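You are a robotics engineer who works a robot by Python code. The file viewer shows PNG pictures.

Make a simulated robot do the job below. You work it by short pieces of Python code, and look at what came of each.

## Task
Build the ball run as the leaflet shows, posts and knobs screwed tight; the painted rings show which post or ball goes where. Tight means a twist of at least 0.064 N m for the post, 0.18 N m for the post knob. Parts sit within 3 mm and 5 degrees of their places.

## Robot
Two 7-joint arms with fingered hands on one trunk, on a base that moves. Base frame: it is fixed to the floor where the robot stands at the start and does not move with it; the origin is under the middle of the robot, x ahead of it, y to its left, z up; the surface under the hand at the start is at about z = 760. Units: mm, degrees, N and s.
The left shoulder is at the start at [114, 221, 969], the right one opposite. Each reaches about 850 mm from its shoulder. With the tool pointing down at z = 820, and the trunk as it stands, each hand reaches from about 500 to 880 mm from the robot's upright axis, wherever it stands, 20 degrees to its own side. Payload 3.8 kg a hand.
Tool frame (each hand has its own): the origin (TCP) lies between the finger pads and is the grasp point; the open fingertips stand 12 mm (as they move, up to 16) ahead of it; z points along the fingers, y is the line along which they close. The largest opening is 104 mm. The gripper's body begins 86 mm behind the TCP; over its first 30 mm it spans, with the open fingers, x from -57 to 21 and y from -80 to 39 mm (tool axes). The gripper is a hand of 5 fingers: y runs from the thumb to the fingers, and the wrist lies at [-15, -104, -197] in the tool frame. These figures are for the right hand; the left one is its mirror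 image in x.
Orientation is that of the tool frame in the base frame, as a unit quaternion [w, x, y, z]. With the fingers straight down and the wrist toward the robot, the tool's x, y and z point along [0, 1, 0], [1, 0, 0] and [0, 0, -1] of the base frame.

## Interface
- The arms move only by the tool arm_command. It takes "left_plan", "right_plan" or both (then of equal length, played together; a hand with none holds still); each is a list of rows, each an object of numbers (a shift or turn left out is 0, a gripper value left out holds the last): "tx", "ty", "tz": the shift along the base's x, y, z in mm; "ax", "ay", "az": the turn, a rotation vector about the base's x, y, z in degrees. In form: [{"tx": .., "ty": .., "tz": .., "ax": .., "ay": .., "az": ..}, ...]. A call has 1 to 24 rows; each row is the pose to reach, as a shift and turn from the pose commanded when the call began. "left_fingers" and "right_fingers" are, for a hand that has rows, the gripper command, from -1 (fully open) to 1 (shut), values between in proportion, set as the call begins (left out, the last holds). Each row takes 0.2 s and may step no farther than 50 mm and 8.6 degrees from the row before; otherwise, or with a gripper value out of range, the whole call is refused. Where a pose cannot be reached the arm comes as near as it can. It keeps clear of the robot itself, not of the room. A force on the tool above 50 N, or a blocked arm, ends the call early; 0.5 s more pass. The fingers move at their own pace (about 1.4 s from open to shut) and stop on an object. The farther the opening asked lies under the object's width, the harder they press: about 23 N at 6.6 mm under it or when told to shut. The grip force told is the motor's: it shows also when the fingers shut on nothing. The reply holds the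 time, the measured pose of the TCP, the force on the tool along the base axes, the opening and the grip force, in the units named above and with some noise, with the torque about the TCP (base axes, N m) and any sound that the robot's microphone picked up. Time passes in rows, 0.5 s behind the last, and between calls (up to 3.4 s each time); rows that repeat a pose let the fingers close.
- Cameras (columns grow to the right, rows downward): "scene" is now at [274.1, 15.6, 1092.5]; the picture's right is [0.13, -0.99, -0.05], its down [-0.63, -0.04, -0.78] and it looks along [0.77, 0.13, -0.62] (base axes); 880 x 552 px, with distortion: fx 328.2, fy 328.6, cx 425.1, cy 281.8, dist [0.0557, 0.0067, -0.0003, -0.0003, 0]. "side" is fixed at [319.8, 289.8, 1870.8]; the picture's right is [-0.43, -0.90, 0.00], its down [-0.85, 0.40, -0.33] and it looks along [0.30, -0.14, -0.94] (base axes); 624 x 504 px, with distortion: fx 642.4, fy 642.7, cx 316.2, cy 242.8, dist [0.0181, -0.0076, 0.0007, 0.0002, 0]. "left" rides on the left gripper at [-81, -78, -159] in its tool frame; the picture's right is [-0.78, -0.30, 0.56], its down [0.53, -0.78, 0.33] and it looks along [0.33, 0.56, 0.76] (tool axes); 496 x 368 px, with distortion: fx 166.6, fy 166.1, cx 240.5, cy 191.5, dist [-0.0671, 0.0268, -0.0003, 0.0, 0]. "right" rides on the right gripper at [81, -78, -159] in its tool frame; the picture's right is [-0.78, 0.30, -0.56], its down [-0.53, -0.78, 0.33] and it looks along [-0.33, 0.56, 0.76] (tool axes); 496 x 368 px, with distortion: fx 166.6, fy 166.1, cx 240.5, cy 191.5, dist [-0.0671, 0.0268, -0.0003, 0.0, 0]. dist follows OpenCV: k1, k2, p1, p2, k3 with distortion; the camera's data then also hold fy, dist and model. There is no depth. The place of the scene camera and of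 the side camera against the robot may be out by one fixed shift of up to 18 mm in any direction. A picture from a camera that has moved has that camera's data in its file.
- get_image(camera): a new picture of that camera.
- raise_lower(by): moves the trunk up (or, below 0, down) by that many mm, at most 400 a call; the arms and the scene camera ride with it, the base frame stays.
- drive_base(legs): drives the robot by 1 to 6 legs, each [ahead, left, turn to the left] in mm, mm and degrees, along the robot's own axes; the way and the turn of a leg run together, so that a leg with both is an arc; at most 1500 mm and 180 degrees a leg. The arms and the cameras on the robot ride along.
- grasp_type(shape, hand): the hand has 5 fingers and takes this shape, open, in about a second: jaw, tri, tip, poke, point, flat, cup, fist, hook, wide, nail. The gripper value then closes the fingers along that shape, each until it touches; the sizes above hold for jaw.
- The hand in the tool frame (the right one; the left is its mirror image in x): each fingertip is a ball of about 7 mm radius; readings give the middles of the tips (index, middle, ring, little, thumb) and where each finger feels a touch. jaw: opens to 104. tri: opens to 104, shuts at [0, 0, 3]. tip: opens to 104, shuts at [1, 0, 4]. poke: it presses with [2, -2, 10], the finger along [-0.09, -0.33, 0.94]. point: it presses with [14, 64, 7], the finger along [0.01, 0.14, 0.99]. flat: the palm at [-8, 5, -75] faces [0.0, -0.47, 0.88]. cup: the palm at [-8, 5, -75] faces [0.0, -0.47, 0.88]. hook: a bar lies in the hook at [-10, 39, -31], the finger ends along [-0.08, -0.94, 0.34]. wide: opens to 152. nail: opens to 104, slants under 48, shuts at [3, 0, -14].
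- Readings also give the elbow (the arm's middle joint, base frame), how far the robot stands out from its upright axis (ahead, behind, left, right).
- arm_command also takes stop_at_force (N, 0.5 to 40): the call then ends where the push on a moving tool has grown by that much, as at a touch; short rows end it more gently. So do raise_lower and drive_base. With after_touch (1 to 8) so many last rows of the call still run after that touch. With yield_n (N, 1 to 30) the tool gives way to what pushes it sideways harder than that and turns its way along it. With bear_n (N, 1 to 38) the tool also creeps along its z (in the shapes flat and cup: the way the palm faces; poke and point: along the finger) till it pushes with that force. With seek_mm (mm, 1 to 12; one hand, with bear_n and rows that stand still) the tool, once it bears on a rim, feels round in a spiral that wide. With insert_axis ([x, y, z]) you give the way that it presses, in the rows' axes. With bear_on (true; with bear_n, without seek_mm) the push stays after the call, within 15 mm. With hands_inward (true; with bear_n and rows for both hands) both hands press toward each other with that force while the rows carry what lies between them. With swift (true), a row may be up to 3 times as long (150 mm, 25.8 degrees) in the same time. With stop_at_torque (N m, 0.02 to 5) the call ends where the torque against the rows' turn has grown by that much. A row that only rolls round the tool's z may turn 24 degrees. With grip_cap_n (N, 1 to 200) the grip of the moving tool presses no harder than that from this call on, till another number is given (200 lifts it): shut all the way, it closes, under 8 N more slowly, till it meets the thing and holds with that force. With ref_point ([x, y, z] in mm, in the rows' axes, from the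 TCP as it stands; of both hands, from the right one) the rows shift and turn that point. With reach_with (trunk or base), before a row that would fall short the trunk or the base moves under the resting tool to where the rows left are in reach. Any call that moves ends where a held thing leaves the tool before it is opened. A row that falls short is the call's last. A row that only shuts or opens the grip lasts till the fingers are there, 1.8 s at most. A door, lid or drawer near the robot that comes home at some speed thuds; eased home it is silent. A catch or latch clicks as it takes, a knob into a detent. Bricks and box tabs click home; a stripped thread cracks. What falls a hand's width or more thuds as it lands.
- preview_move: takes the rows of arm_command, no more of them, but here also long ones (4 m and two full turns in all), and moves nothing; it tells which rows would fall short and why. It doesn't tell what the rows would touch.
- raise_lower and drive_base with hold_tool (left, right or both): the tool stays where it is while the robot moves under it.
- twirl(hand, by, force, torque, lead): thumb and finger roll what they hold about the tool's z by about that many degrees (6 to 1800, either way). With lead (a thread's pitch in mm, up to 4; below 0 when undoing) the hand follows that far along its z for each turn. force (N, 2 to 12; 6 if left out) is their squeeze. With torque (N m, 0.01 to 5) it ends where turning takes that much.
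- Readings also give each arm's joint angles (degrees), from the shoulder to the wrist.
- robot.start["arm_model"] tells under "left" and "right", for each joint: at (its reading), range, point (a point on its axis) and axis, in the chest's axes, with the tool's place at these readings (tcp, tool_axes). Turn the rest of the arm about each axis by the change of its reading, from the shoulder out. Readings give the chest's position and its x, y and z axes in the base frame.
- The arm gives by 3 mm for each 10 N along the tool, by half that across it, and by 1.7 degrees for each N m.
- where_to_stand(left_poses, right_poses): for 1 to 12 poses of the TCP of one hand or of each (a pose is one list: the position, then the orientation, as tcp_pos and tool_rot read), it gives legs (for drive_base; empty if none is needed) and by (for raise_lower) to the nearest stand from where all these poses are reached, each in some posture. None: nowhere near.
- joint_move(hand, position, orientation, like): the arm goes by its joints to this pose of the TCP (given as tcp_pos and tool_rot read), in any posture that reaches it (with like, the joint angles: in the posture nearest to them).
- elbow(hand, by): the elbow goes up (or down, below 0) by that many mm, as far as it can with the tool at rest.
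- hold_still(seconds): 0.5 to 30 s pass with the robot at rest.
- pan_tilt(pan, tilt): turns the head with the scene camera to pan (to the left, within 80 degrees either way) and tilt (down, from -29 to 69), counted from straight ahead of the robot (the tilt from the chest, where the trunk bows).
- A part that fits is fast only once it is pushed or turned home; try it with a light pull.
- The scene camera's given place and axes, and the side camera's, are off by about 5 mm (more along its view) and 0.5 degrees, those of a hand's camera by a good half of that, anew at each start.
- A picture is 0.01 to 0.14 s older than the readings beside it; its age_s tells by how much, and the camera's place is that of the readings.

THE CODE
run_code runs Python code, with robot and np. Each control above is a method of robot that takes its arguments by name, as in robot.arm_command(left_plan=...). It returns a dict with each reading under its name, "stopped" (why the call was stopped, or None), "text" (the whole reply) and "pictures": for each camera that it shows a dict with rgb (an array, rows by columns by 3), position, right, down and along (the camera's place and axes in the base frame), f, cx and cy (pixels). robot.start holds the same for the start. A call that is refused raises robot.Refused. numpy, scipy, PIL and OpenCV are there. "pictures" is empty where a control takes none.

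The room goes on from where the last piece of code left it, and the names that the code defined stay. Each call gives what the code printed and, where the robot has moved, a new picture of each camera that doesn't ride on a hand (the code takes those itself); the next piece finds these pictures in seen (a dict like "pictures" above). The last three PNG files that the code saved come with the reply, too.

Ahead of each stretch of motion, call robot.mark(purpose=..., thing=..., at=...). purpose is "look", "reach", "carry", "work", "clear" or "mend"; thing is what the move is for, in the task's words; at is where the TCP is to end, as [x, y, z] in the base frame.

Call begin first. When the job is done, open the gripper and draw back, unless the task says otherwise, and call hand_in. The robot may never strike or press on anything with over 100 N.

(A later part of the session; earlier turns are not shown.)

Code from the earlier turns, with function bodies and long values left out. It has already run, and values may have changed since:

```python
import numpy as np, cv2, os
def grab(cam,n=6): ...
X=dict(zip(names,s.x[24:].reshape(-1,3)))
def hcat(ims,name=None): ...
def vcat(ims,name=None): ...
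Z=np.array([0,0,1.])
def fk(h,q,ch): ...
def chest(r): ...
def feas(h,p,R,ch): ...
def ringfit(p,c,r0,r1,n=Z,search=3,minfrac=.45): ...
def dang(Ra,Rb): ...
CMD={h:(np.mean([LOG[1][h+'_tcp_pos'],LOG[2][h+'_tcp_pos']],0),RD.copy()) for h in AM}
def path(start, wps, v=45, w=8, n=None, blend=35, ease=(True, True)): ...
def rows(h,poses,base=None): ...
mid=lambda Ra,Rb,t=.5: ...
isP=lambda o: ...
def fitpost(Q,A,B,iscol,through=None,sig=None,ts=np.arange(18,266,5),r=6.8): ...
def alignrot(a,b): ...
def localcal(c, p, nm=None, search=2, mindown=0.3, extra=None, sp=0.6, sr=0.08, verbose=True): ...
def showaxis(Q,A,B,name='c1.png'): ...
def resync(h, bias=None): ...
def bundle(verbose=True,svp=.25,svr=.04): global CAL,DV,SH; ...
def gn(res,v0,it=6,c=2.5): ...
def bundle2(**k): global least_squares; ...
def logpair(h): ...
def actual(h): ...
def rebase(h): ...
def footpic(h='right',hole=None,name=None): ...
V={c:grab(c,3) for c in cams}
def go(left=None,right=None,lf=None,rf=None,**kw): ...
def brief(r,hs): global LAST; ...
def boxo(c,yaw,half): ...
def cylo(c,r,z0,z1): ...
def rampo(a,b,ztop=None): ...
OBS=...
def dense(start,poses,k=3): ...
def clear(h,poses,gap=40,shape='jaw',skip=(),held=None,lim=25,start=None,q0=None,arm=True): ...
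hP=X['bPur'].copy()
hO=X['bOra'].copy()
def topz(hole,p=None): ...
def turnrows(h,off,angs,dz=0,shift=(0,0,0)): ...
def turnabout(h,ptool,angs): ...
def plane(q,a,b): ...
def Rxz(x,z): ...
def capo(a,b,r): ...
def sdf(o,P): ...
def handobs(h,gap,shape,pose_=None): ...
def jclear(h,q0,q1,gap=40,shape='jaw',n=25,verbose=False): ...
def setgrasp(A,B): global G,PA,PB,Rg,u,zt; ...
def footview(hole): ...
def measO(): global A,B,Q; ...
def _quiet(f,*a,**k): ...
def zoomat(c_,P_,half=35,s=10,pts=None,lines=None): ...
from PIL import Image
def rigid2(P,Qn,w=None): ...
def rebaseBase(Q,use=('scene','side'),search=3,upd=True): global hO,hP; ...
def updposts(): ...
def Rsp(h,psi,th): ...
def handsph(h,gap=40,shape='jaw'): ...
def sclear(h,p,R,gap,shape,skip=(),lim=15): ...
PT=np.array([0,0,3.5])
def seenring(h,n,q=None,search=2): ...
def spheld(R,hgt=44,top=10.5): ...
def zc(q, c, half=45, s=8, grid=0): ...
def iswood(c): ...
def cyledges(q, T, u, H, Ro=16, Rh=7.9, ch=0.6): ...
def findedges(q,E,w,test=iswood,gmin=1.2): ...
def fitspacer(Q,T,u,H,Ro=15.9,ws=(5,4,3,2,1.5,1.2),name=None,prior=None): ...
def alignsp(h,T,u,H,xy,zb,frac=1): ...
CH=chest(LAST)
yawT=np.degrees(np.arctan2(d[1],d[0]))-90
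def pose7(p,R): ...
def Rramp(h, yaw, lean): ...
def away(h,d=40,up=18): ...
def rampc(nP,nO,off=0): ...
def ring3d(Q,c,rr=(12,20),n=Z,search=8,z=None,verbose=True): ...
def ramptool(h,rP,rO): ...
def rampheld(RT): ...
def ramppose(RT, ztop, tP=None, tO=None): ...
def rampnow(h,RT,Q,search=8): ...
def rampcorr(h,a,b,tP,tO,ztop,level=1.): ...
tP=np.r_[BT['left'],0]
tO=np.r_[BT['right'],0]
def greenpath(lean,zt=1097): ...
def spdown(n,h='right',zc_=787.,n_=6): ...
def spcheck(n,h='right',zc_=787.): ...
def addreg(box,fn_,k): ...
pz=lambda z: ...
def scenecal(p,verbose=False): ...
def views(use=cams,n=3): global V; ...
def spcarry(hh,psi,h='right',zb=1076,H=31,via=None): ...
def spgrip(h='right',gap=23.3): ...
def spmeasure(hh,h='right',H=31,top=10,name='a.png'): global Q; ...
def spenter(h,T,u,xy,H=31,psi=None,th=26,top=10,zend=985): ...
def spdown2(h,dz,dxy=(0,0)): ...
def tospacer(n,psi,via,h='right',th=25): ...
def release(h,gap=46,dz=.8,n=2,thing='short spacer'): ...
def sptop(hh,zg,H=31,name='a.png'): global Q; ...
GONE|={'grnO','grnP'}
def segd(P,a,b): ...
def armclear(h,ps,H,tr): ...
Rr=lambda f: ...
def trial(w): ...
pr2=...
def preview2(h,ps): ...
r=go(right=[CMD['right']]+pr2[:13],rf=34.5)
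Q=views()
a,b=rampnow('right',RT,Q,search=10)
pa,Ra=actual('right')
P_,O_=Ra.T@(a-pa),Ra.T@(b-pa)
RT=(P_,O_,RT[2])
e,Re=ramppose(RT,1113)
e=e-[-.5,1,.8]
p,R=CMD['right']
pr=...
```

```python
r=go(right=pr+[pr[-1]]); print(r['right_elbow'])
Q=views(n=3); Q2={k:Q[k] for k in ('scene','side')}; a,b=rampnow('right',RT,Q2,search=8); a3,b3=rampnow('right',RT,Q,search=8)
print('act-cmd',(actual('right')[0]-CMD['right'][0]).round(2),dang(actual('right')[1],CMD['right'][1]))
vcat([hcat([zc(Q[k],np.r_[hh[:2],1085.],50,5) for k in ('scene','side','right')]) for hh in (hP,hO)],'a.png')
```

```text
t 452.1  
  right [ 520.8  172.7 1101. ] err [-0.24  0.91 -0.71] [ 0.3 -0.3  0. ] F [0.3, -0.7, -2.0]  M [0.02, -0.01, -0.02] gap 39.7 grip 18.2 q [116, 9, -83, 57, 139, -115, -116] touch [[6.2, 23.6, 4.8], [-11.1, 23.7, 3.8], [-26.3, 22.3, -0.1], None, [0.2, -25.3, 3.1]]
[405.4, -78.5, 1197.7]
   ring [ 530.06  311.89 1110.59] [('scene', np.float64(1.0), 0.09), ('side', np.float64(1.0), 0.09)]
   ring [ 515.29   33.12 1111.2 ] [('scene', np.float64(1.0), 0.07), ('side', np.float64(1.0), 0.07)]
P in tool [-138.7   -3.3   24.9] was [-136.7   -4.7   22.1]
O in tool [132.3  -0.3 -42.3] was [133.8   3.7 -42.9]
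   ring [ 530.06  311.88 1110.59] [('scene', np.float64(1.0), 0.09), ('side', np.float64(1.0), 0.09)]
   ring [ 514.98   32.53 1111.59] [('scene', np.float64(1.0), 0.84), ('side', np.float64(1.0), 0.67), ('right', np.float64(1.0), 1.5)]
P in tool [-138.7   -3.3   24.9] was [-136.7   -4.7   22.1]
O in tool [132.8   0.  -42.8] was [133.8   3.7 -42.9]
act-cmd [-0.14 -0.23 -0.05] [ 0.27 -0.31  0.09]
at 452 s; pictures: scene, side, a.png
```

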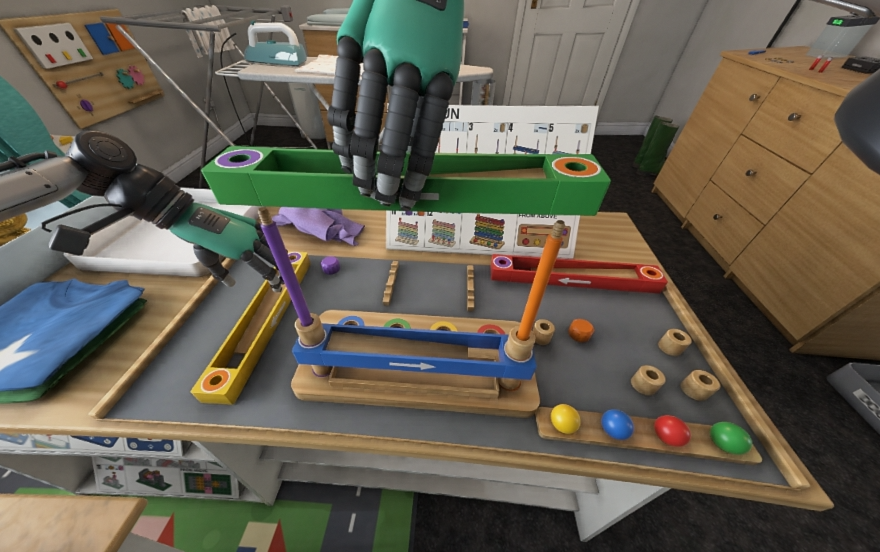

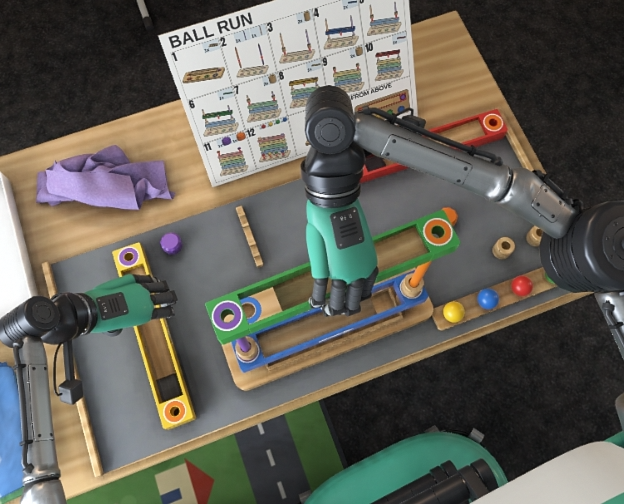

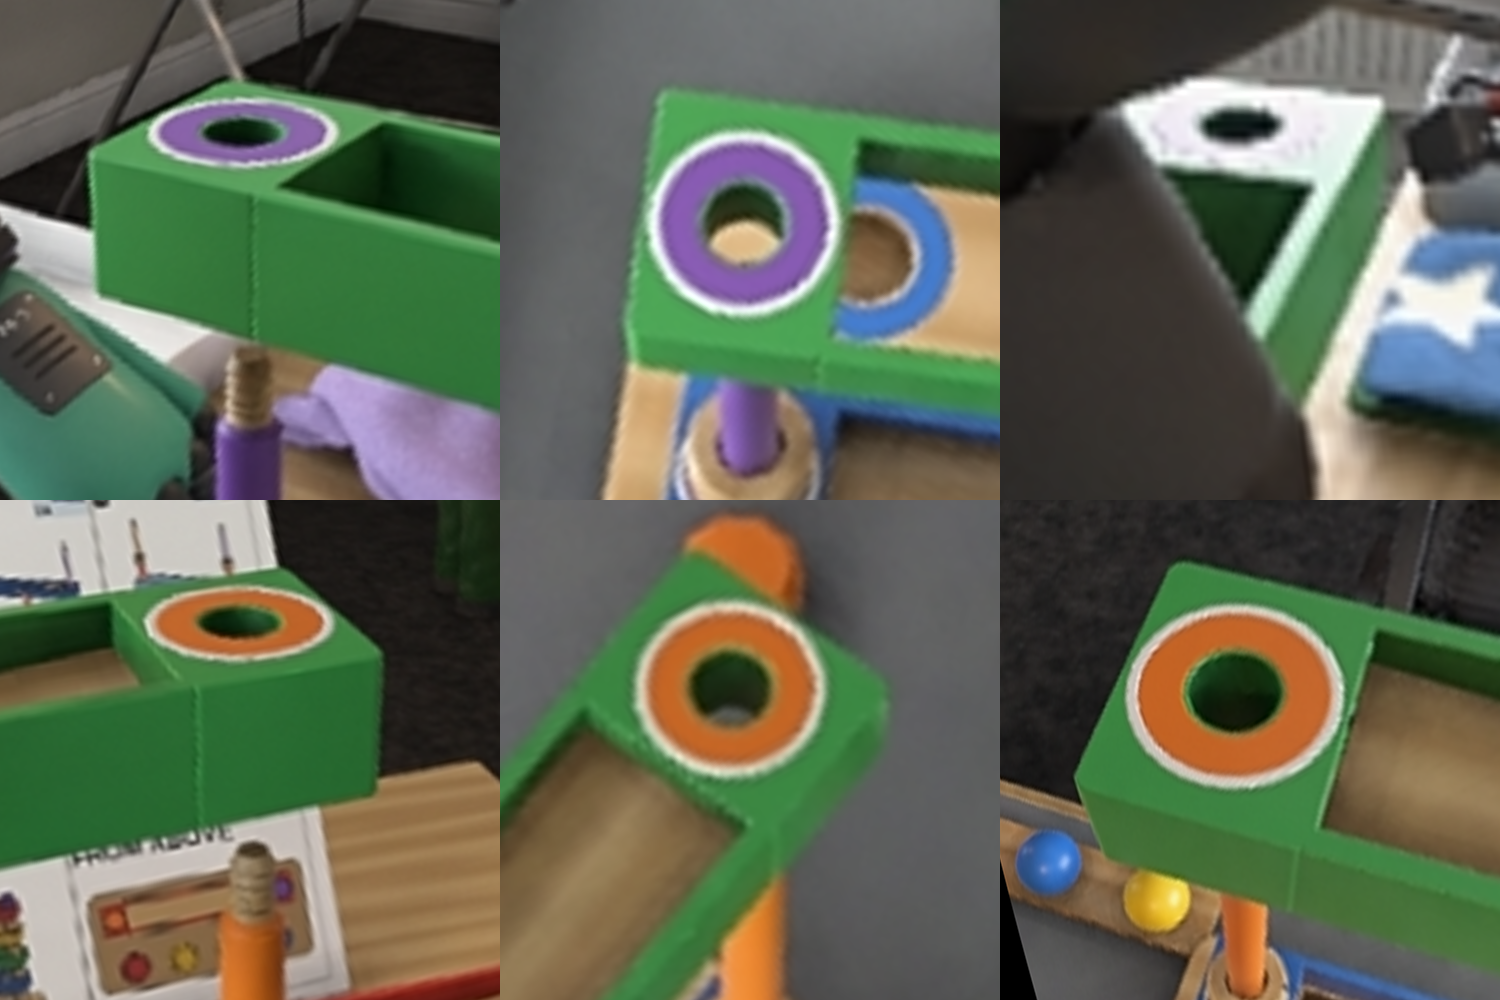

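```python
pa,Ra=actual('right'); RT=(Ra.T@(a-pa),Ra.T@(b-pa),RT[2])
t1=rampcorr('right',a,b,tP,tO,1102); p,R=CMD['right']; print(t1[0]-p,dang(t1[1],R))
pr=[(p+(t1[0]-p)*np.array([t_,t_,t_**1.5]),mid(R,t1[1],t_)) for t_ in (.4,.8,1)]+[(t1[0]-[0,0,z_],t1[1]) for z_ in (3,7,11,15,19)]
r=go(right=pr+[pr[-1]]*2,stop_at_force=2.5); print(r['right_elbow'])
Q=views(('scene','side'),n=3); a,b=rampnow('right',RT,Q,search=4)
```

```text
[-1.99 -0.75 -8.9 ] [ 0.13 -0.01 -1.15]
t 454.3  
  right [ 520.3  172.8 1074.5] err [1.25 1.75 0.68] [ 0.2 -0.1  0.1] F [-1.2, 0.2, -0.6] [0.34, -0.37, -1.49] M [-0.01, 0.0, 0.0] gap 39.5 grip 18.4 q [113, 11, -83, 62, 137, -112, -116] touch [[6.3, 23.1, 4.2], [-10.8, 23.1, 3.9], [-26.5, 23.0, -0.3], None, [0.0, -26.9, 2.4]]
[412.1, -91.0, 1181.4]
   ring [ 534.5   310.61 1081.44] [('side', np.float64(1.0), 0.0)]
   ring [ 509.78   32.3  1082.61] [('scene', np.float64(1.0), 0.02), ('side', np.float64(1.0), 0.02)]
P in tool [-138.6   -7.1   24.8] was [-138.6   -3.3   24.8]
O in tool [132.4   0.  -42.5] was [132.3  -0.3 -42.3]
at 454 s; pictures: scene, side
```

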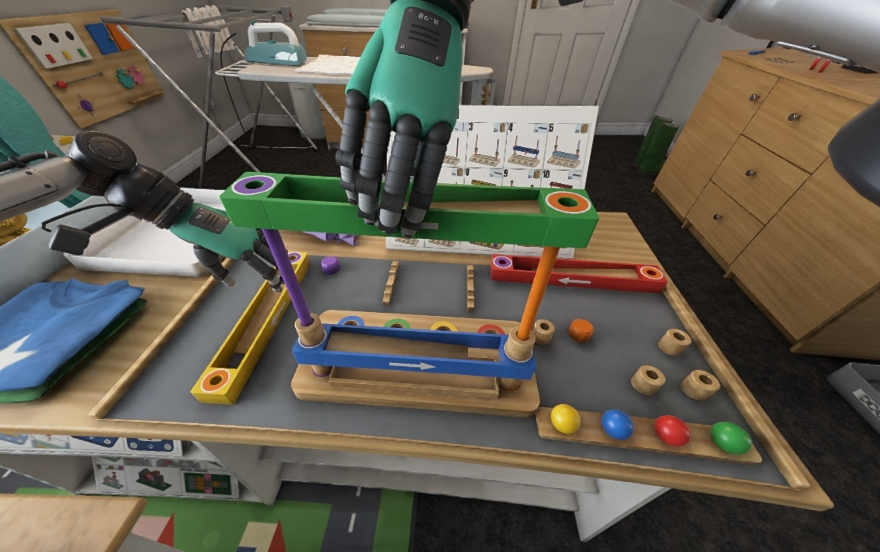

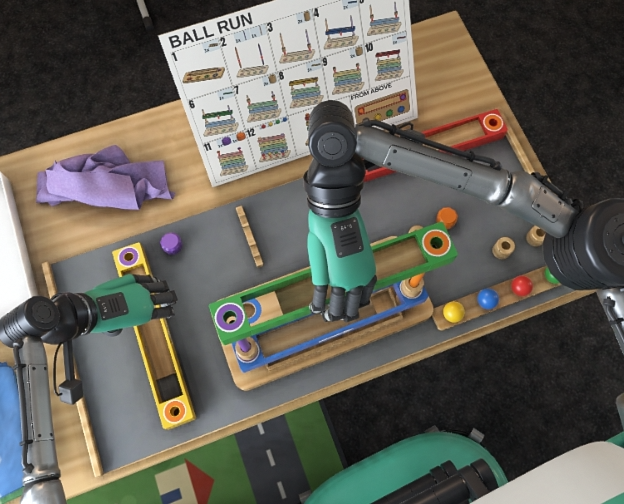

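```python
Q=views(n=4); Q2={k:Q[k] for k in ('scene','side')}
a=ring3d(Q2,[534.5,310.6,1082],search=3); b=ring3d(Q2,b,search=1)
A,B=fitpost(Q2,hP+0,hP+[0,0,258],isP,through=(hP,.5))
rebaseBase(Q,upd=False)
vcat([hcat([zc(Q[k],np.r_[hh[:2],1065.],40,6) for k in ('scene','side','right')]) for hh in (hP,hO)],'a.png')
```

```text
ring [ 533.59  310.43 1085.18] [('scene', np.float64(1.0), 0.1), ('side', np.float64(1.0), 0.1)]
   ring [ 509.78   32.25 1082.58] [('scene', np.float64(1.0), 0.01), ('side', np.float64(1.0), 0.01)]
  scene 26 t 113.0 248.0 res [-0.24 -0.06  0.22] r 6.9
  side 8 t 78.0 248.0 res [-0.17 -0.13 -0.02] r 6.7
  sd [0.52 0.82 1.92 1.2 ] A [531.19 311.39 787.86] B [ 529.97  310.38 1045.85] lean [-0.27 -0.23]
too few
at 454 s; pictures: a.png
```

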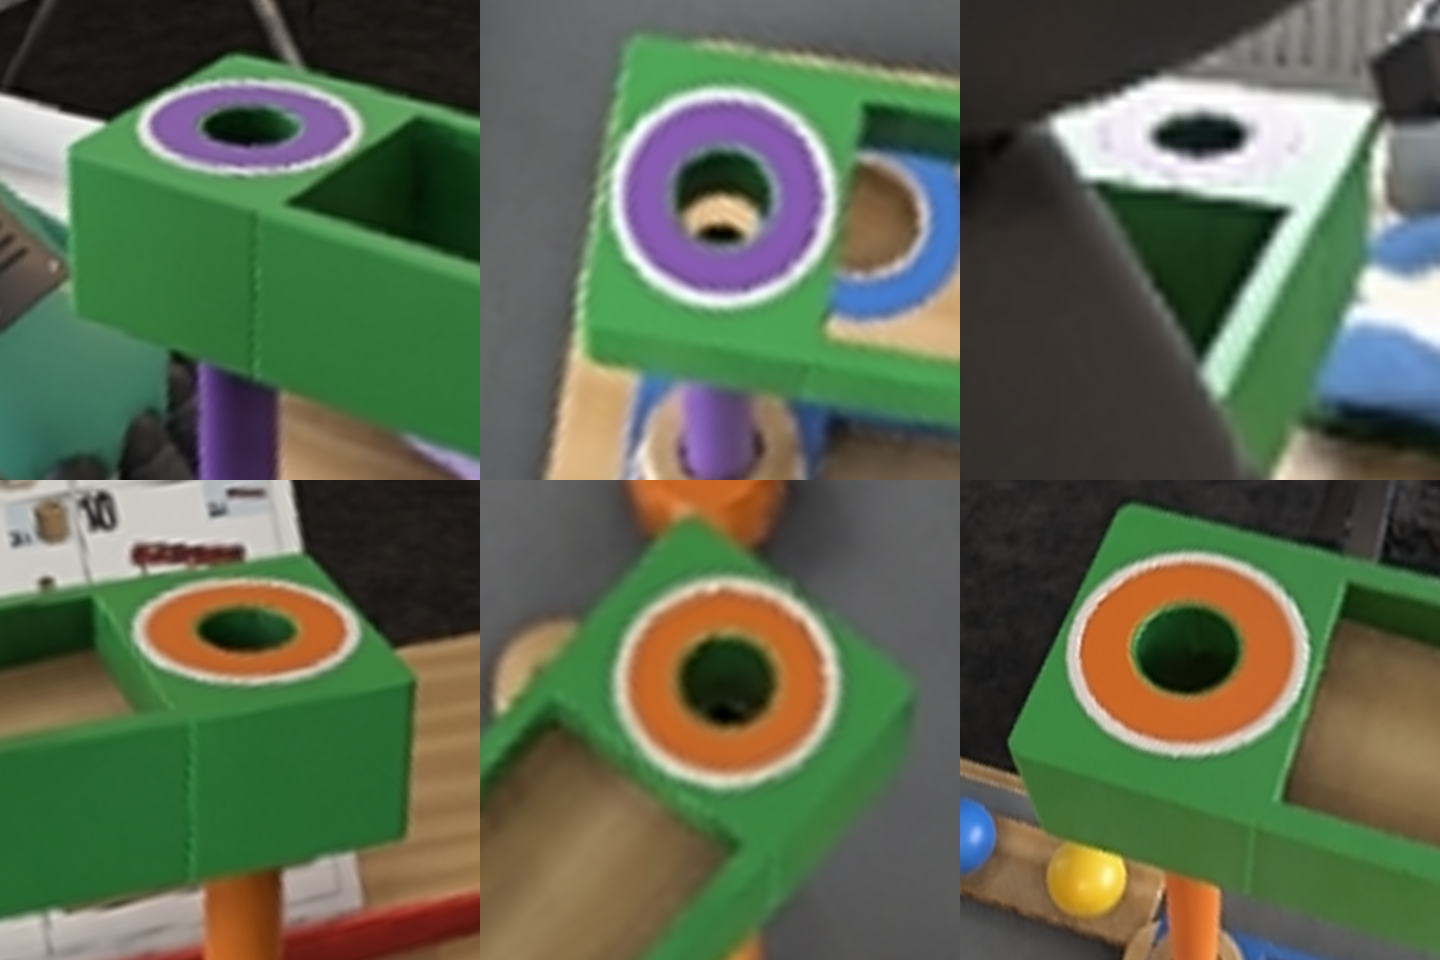

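```python
t1=rampcorr('right',a,b,np.r_[530.7,310.9,0],np.r_[510.3,32.5,0],1083); p,R=CMD['right']; print(t1[0]-p,dang(t1[1],R))
pr=[(p+(t1[0]-p)*t_,mid(R,t1[1],t_)) for t_ in (.6,1)]+[(t1[0]-[0,0,z_],t1[1]) for z_ in (1.5,4,7,11,16,21,26,31,36,41,46)]
r=go(right=pr+[pr[-1]]*2,stop_at_force=2.5); print(r['right_elbow'])
Q=views(('scene','side'),n=3); a=ring3d(Q,np.r_[hP[:2],1037],search=3); b=ring3d(Q,np.r_[hO[:2],1037],search=3)
def armnow(h,r=None,names=('postO','postP')):
    r=r or LAST; p_,R_,pts,_=fk(h,np.array(r[h+'_joint angles']),chest(r)); P=np.linspace(pts[5],pts[3],30); rr=np.interp(np.linspace(0,1,30),[0,.08,.2,.6,.8,.9,1],[50,45,32,34,42,60,70])
    print('forearm clearance',{n:round(float((sdf(OBS[n],P)-rr).min())) for n in names},'elbow',pts[3].round(),'wrist',pts[5].round())
armnow('right')
dn=[(CMD['right'][0]-[0,0,z_],CMD['right'][1]) for z_ in np.linspace(0,113,9)[1:]]
tr=clear('right',dn,gap=46,lim=70); print([t_[3][3].round().tolist() for t_ in tr])
```

```text
[-1.19  0.22 -0.87] [-0.53  0.04  0.7 ]
t 457.5  
  right [ 518.4  171.7 1027. ] err [0.53 0.44 0.06] [ 0.3 -0.3 -0.2] F [0.0, 0.4, -2.0] [-0.13, -0.39, -1.89] M [0.04, -0.01, 0.0] gap 39.5 grip 17.6 q [108, 13, -85, 66, 134, -108, -117] touch [[5.5, 23.3, 4.2], [-10.7, 22.7, 3.9], [-27.3, 23.4, -0.1], None, [-0.4, -26.8, 2.8]]
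[411.3, -99.0, 1160.8]
   ring [ 530.96  310.75 1037.68] [('scene', np.float64(0.9), 0.1), ('side', np.float64(1.0), 0.1)]
   ring [ 510.17   32.47 1036.56] [('scene', np.float64(0.9), 0.08), ('side', np.float64(1.0), 0.08)]
forearm clearance {'postO': 97, 'postP': 200} elbow [ 409. -108. 1163.] wrist [ 622.  136. 1224.]
clear right {'postO': (15.5, 7, 34), 'blue': (40.2, 7, 0)} nS 32 ('ikerr 0.0', [97, 15, -87, 70, 125, -100, -122])
[[409.0, -111.0, 1155.0], [410.0, -113.0, 1148.0], [410.0, -114.0, 1141.0], [411.0, -116.0, 1134.0], [411.0, -116.0, 1126.0], [411.0, -117.0, 1119.0], [411.0, -117.0, 1112.0], [410.0, -117.0, 1105.0]]
at 458 s; pictures: scene, side
```

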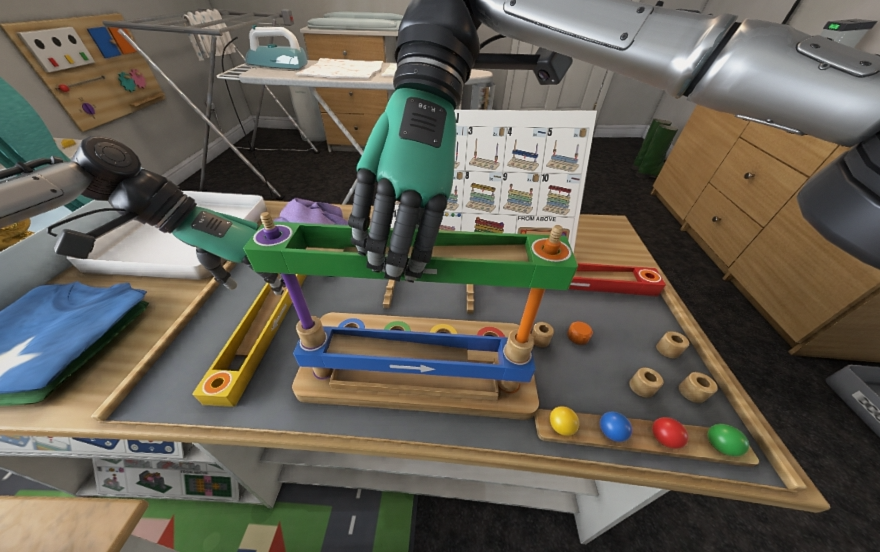

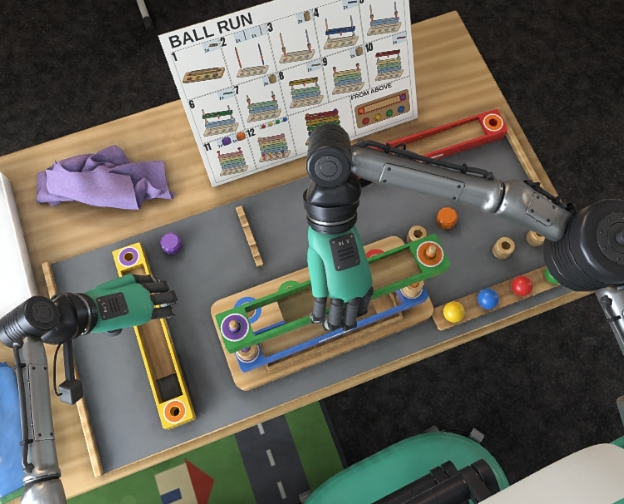

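```python
ZG=893.9+30
dz=80; pr=[(CMD['right'][0]+np.r_[np.array([.1,-.1])*min(1,t_*4),-dz*t_],CMD['right'][1]) for t_ in np.linspace(0,1,7)[1:]]
r=go(right=pr,stop_at_force=3); armnow('right')
Q=views(('scene','side'),n=2); a=ring3d(Q,np.r_[hP[:2],957],search=3); b=ring3d(Q,np.r_[hO[:2],957],search=3)
zc(Q['scene'],np.r_[hO[:2],1080.],90,5).save('a.png')
```

```text
t 461.4  
  right [518.4 172.2 947.6] err [0.43 1.04 0.66] [ 0.3 -0.1 -0.1] F [-0.3, 0.0, -2.1]  M [0.03, -0.02, -0.03] gap 39.5 grip 18.4 q [102, 15, -89, 70, 130, -101, -122] touch [[5.2, 22.9, 4.0], [-11.2, 23.5, 4.4], [-26.8, 22.4, -0.4], None, [0.4, -26.9, 3.0]]
forearm clearance {'postO': 43, 'postP': 157} elbow [ 409. -117. 1129.] wrist [ 620.  135. 1144.]
   ring [531.33 310.39 958.18] [('scene', np.float64(0.88), 0.17), ('side', np.float64(0.92), 0.17)]
   ring [510.87  32.   957.34] [('scene', np.float64(0.9), 0.1), ('side', np.float64(0.88), 0.1)]
at 461 s; pictures: scene, side, a.png
```

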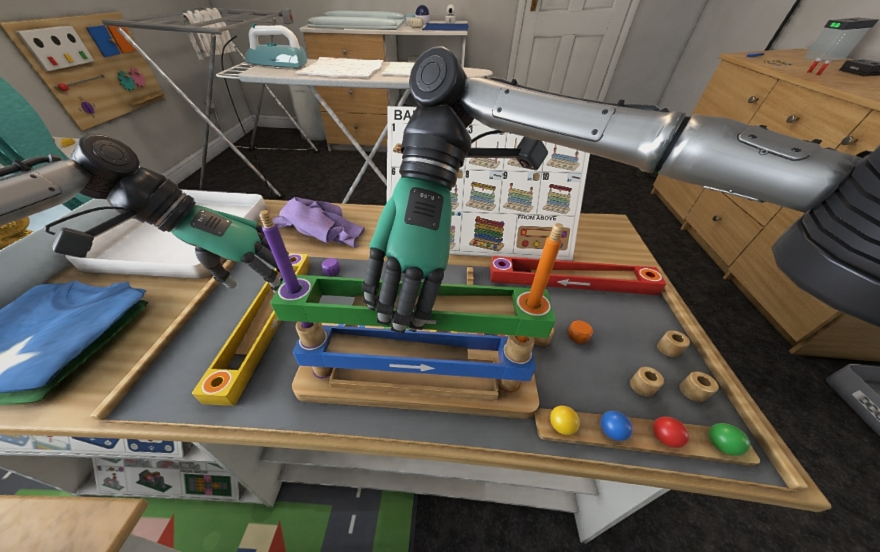

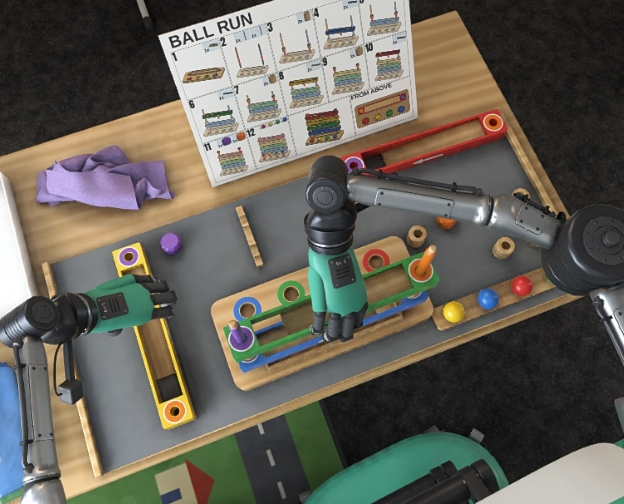

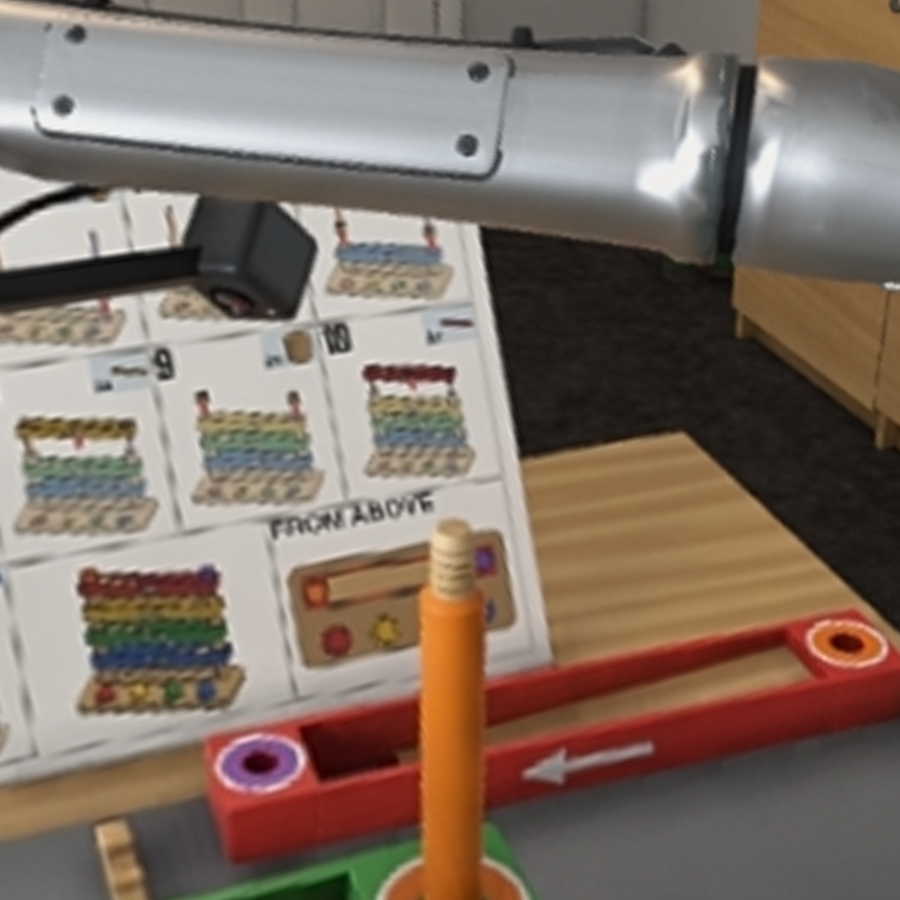

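```python
dz=957.8-ZG+.6; pr=[(CMD['right'][0]+np.r_[np.array([-.2,.2])*min(1,t_*4),-dz*t_],CMD['right'][1]) for t_ in (.3,.6,.85,1)]
r=go(right=pr+[pr[-1]]*2,stop_at_force=3); armnow('right')
Q=views(('scene','side'),n=2); a=ring3d(Q,np.r_[hP[:2],ZG],search=3); b=ring3d(Q,np.r_[hO[:2],ZG],search=3)
OBS['green']=rampo(np.r_[hP[:2],ZG],np.r_[hO[:2],ZG])
p,R=CMD['right']; Rs=Rsp('right',12,25); hovS=np.r_[X['sD'][:2],787.]-Rs@PT+[0,-.7,52]
Rf=lambda f,l:Rsp('right',(yawT+180)*(1-f)+12*f,l)
print(dang(Rf(0,-13.5),R))
w=[(p+[0,0,45],R,1.6),(np.array([520,140,1050.]),Rf(.14,-12)),(np.array([528,60,1125.]),Rf(.33,-5)),(np.array([535,-70,1110.]),Rf(.58,6)),(np.array([530,-160,980.]),Rf(.85,19)),(hovS+[0,0,35],Rs),(hovS,Rs,1.5)]
pr=path(CMD['right'],w,v=45,w=8.2,blend=45); print(len(pr),max(np.linalg.norm(dang(a_[1],b_[1])) for a_,b_ in zip(pr,pr[1:])))
tr=clear('right',pr,gap=64,lim=60); print([t_[0].round().astype(int).tolist() for t_ in tr[::3]]); preview2('right',pr); print(sclear('right',hovS,Rs,104,'tri',lim=40))
```

```text
t 463.8 STOP: stopped in row 6 (right hand): the force on the tool changed by as much as was asked; the commanded pose now lies on the row's line, as far along as the tool got 
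  right [517.6 171.7 914.2] err [-0.17  0.34  1.76] [ 0.2 -0.2 -0.2] F [0.5, 0.6, -0.7] [0.09, 0.26, 0.67] M [0.0, -0.04, 0.02] gap 39.1 grip 17.8 q [99, 15, -90, 71, 127, -99, -123] touch [[6.0, 22.7, 4.1], [-11.1, 23.0, 3.0], [-27.5, 22.1, 0.1], None, [0.5, -27.0, 2.7]]
forearm clearance {'postO': 17, 'postP': 146} elbow [ 409. -119. 1112.] wrist [ 619.  135. 1110.]
   ring [530.57 310.8  924.27] [('scene', np.float64(0.9), 0.17), ('side', np.float64(0.88), 0.17)]
   ring [510.4   32.38 924.83] [('scene', np.float64(0.9), 0.15), ('side', np.float64(0.88), 0.15)]
[ 0.4  -0.1  -1.26]
25 8.100459789543391
clear right {'green': (5.8, 0, 22), 'postO': (29.0, 0, 34), 'ballR': (33.1, 24, 22), 'sD': (36.7, 24, 4), 'sF': (39.3, 24, 12), 'ballG': (47.0, 24, 22), 'blue': (47.2, 0, 0), 'sE': (52.1, 24, 12), 'table': (57.0, 24, 8)} nS 32 ('ikerr 0.0', [90, 93, -98, 111, 110, -36, -1])
[[100, 14, -89, 69, 127, -101, -122], [106, 22, -83, 76, 133, -99, -104], [112, 33, -80, 81, 135, -96, -81], [116, 43, -80, 84, 134, -94, -62], [116, 55, -81, 88, 131, -92, -47], [113, 69, -83, 95, 126, -84, -33], [106, 82, -86, 102, 121, -71, -20], [97, 93, -92, 111, 114, -49, -5], [90, 93, -98, 111, 110, -36, -1]]
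PREVIEW ['every row is in reach']
{'ballR': (27.6, 22), 'ballG': (36.2, 22)}
at 464 s; pictures: scene, side
```

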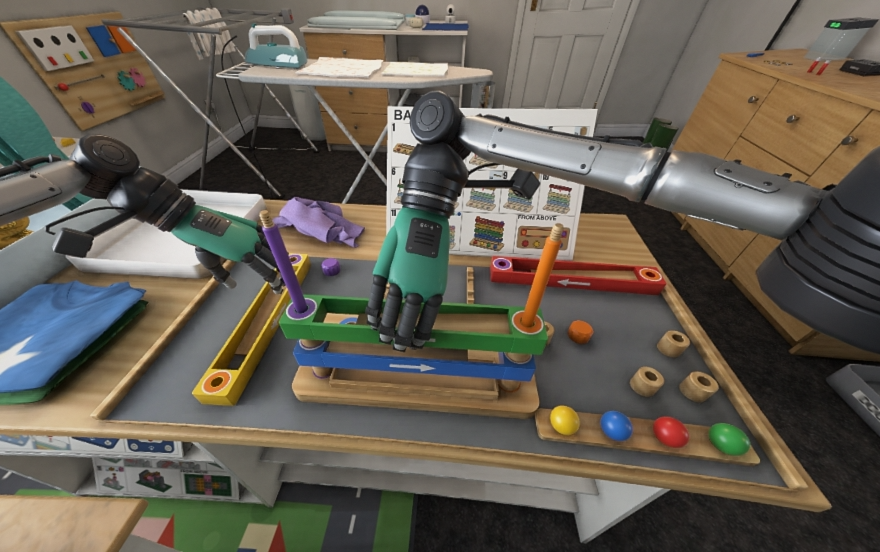

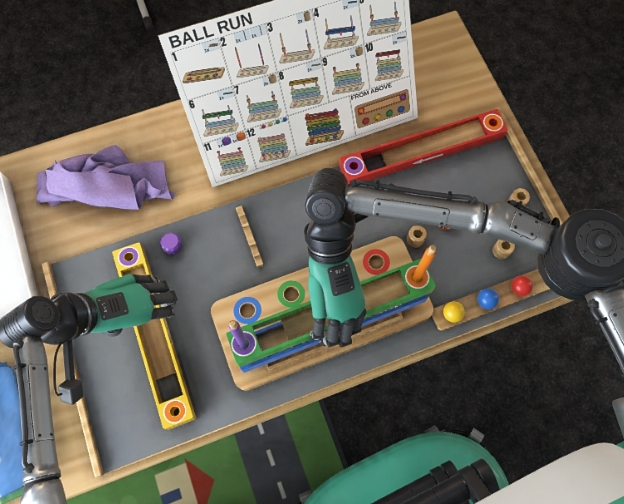

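```python
Rs=Rsp('right',5,25); hovS=np.r_[X['sA'][:2],787.]-Rs@PT+[0,-.7,52]
Rf=lambda f,l:Rsp('right',(yawT+180-1.2)*(1-f)+5*f,l)
w=[(p+[0,0,45],R,1.6),(np.array([520,140,1050.]),Rf(.14,-12)),(np.array([535,65,1125.]),Rf(.34,-5)),(np.array([570,-45,1115.]),Rf(.6,7)),(np.array([600,-70,990.]),Rf(.87,20)),(hovS+[0,-4,35],Rs),(hovS,Rs,1.5)]
pr=path(CMD['right'],w,v=45,w=8.2,blend=45); print(len(pr),max(np.linalg.norm(dang(a_[1],b_[1])) for a_,b_ in zip(pr,pr[1:])))
tr=clear('right',pr,gap=64,lim=60); print([t_[0].round().astype(int).tolist() for t_ in tr[::3]]); preview2('right',pr); print(sclear('right',hovS,Rs,104,'tri',lim=40),sclear('right',hovS-[0,0,52],Rs,45,'tri',['sA'],lim=20))
```

```text
26 8.052247147700347
clear right {'green': (5.8, 0, 22), 'postO': (29.0, 0, 34), 'sA': (36.7, 25, 4), 'kO': (45.6, 25, 12), 'blue': (47.1, 0, 0), 'base': (53.4, 25, 0), 'table': (57.0, 25, 8)} nS 32 ('ikerr 0.0', [93, 69, -99, 109, 74, -33, 49])
[[100, 14, -89, 69, 127, -101, -122], [106, 22, -83, 76, 132, -99, -104], [111, 32, -80, 81, 134, -94, -82], [116, 40, -80, 82, 133, -93, -62], [117, 48, -81, 84, 130, -89, -46], [116, 56, -83, 86, 124, -84, -29], [110, 65, -86, 95, 117, -68, -10], [104, 71, -91, 104, 103, -51, 16], [95, 70, -99, 109, 76, -35, 48]]
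PREVIEW ['every row is in reach']
{} {'table': (9.6, 4), 'base': (15.3, 0), 'kO': (19.9, 13)}
at 464 s; pictures: scene, side
```

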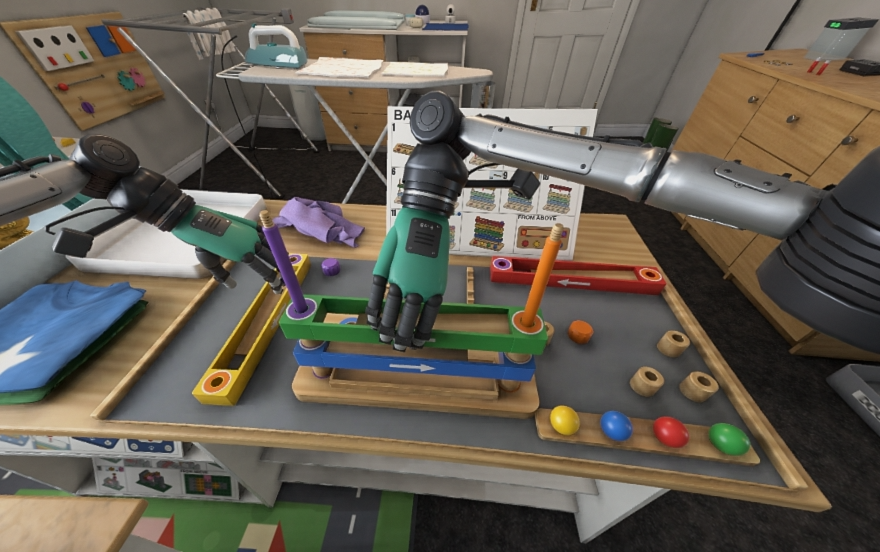

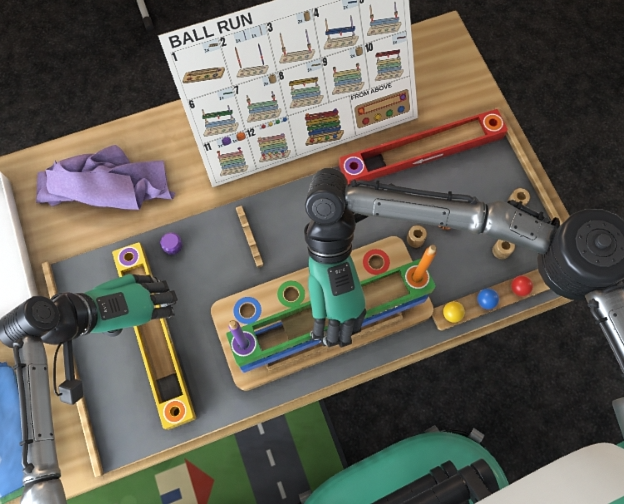

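```python
r=go(right=release('right',dz=0,n=3,thing='green ramp')+pr[:3],rf=66)
robot.mark(purpose='reach',thing='short spacer',at=[float(v) for v in hovS])
r=go(right=pr[3:]+[pr[-1]])
r=robot.grasp_type(shape='tri',hand='right'); brief(r,['right'])
pr=spdown('sA',n_=6); r=go(right=pr+[pr[-1]],rf=45); spcheck('sA')
Image.fromarray(grab('right',2)['rgb'][130:290,150:330]).resize((900,800),Image.BICUBIC).save('c.png')
```

```text
t 466.5  
  right [517.7 164.  984.9] err [-1.87  0.55  0.12] [ 0.6 -0.3 -0.2] F [0.0, 0.0, 0.4]  M [0.01, -0.02, 0.02] gap 66.9 grip 0.0 q [105, 19, -87, 74, 132, -100, -113] touch 
t 472.3  
  right [603.1 -45.1 843.4] err [-1.61 -1.57  1.23] [-0.3  0.1 -0.1] F [-0.3, -0.4, -0.6]  M [-0.01, 0.0, 0.03] gap 66.9 grip 0.0 q [108, 68, -116, 109, 76, -29, 52] touch 
t 473.2  
  right [603.1 -45.  843.5] err [-1.61 -1.47  1.33] [-0.3  0.1 -0.1] F [0.5, -0.6, 0.5]  M [0.02, 0.04, -0.01] gap 101.6 grip 0.0 q [108, 68, -116, 109, 76, -29, 52] touch 
sA seen [-0.58  0.18  0.  ]
d [  1.12   1.1  -50.65] {'table': (9.6, 4)}
t 475.0  
  right [603.8 -42.9 792.2] err [-2.03 -0.47  0.68] [-0.3  0.1 -0.1] F [-0.1, 0.5, -0.3]  M [0.01, 0.02, 0.01] gap 43.9 grip 0.1 q [102, 65, -118, 105, 69, -23, 56] touch 
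sA axis in tool [0.52 1.71 4.57]
at 475 s; pictures: scene, side, c.png
```

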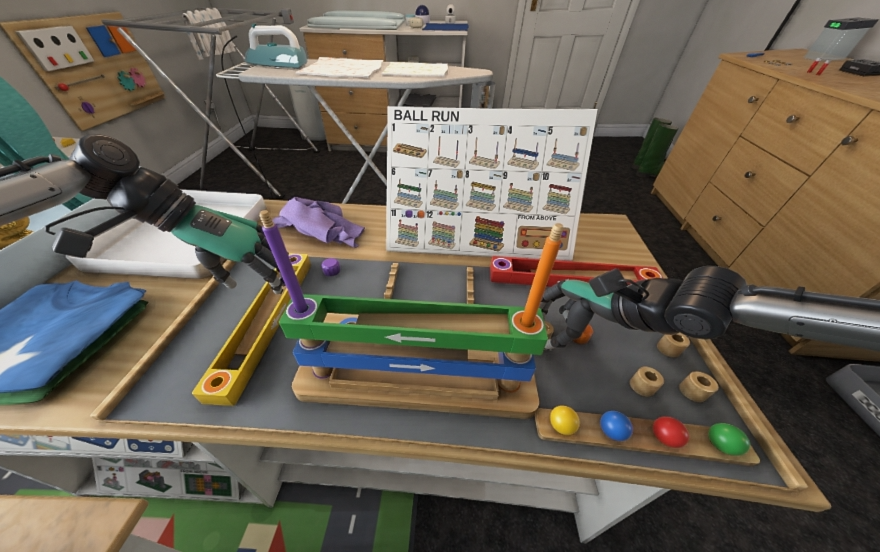

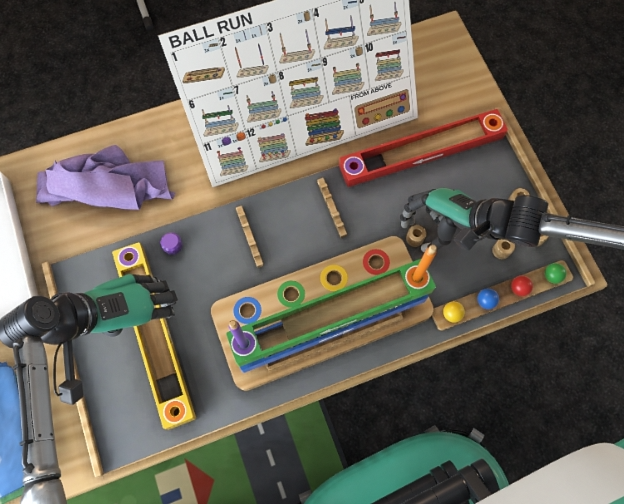

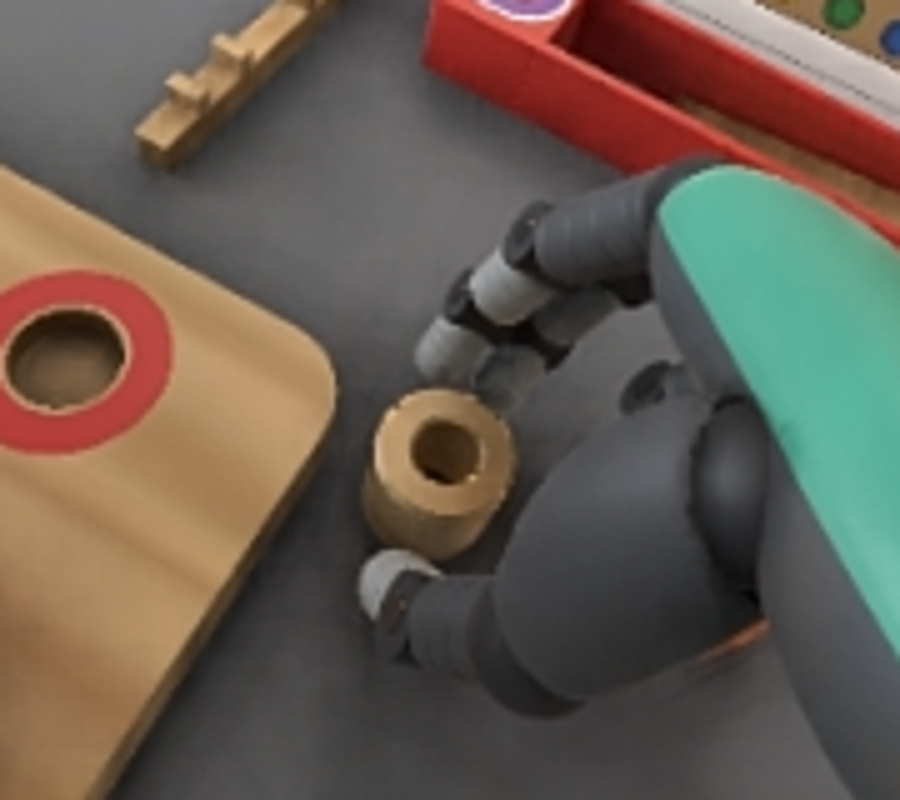

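```python
def spgrip(h='right',gap=22.6,shift=(0,0,0)):
    p,R=CMD[h]; r=go(**{h:[(p+R@np.array(shift,float),R)]*3,h[0]+'f':gap}); t=r.get(h+'_touch') or []
    return r[h+'_grip_force']>2.5 and t and t[4] is not None and (t[0] is not None or t[1] is not None)
OBS.pop('sA'); GONE|={'sA','sB','sC'}
ok=spgrip(shift=(0,1.5,.9))
pr=spcarry(hP,15,via=[((600,-50,1050),.3),((580,20,1140),.55),((545,170,1140),.9)])
```

```text
t 476.0  
  right [604.8 -42.7 791.2] err [-2.49 -0.78  0.49] [-0.3  0.1 -0.1] F [-0.1, 0.3, 0.1] [0.11, -0.24, 0.07] M [0.0, -0.01, 0.0] gap 27.6 grip 17.4 q [102, 64, -118, 105, 69, -23, 56] touch [[7.8, 15.1, 3.1], [-5.8, 16.0, 4.1], None, None, [0.5, -13.8, 1.8]]
clear right {'table': (0.5, 0, 33), 'postP': (7.0, 18, 33), 'base': (13.7, 0, 0), 'kO': (25.6, 0, 13)} nS 34 ('ikerr 0.0', [125, 16, -90, 96, 86, -63, 80])
PREVIEW ['every row is in reach']
19
at 476 s; pictures: scene, side
```

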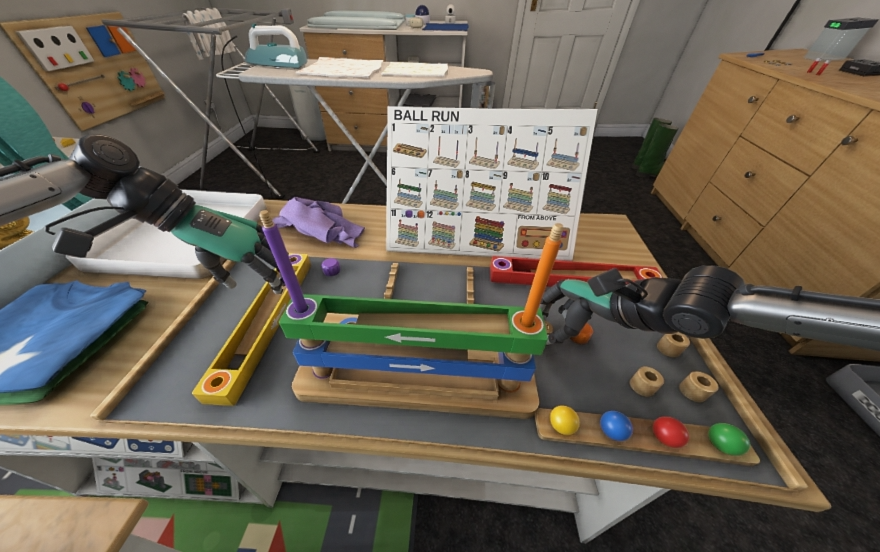

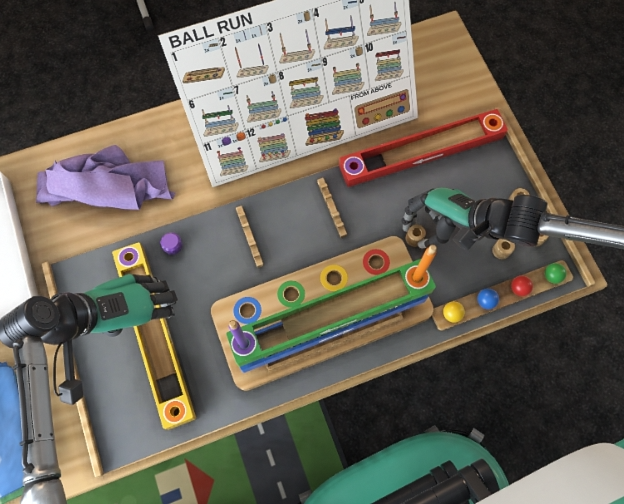

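```python
robot.mark(purpose='carry',thing='short spacer to the purple post',at=[float(v) for v in pr[-1][0]])
r=go(right=pr+[pr[-1]]); T,u,B=spmeasure(hP,H=31.6)
T2,u2=fitspacer({k:Q[k] for k in ('scene','side')},T,u,31.6,ws=(2,1.5,1.2)); print(ringfit(Q['side'],T2,5.5,11,n=u2,search=2))
```

```text
t 480.5  
  right [ 528.2  309.2 1098.1] err [-3.4  -0.78 -0.65] [-0.3  0.3 -0.3] F [-0.2, 0.6, 0.5]  M [0.0, 0.02, 0.02] gap 24.6 grip 5.6 q [134, 15, -100, 97, 94, -55, 81] touch [[6.9, 13.3, 4.4], [-6.0, 14.3, 3.5], None, None, [1.1, -14.1, 2.6]]
  n {'scene': (24, 0.21), 'side': (40, 0.16), 'right': (44, 0.14)} dr [-0.05  0.23] top [ 528.53  310.71 1104.48] lean [ 2.4 -3.5]
  scene 21 t 143.0 253.0 res [-0.16 -0.01  0.13] r 7.03
  right 6 t 128.0 193.0 res [-0.22  0.01  0.44] r 6.86
  sd [0.49 0.55 0.94 0.49] A [531.28 310.62 787.85] B [ 535.71  313.39 1045.83] lean [0.98 0.62]
bottom-post [-8.51 -0.76 27.14] in tool [ 4.2  0.8 -5.2] [ 0.31  0.02 -0.95]
  n {'scene': (30, 0.22), 'side': (37, 0.16)} dr [-0.18 -0.02] top [ 529.39  310.27 1104.11] lean [ 2.6 -4.9]
(array([ 528.39,  311.12, 1104.23]), np.float64(0.8125), np.float64(0.24013155826845586))
at 480 s; pictures: scene, side, a.png
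```

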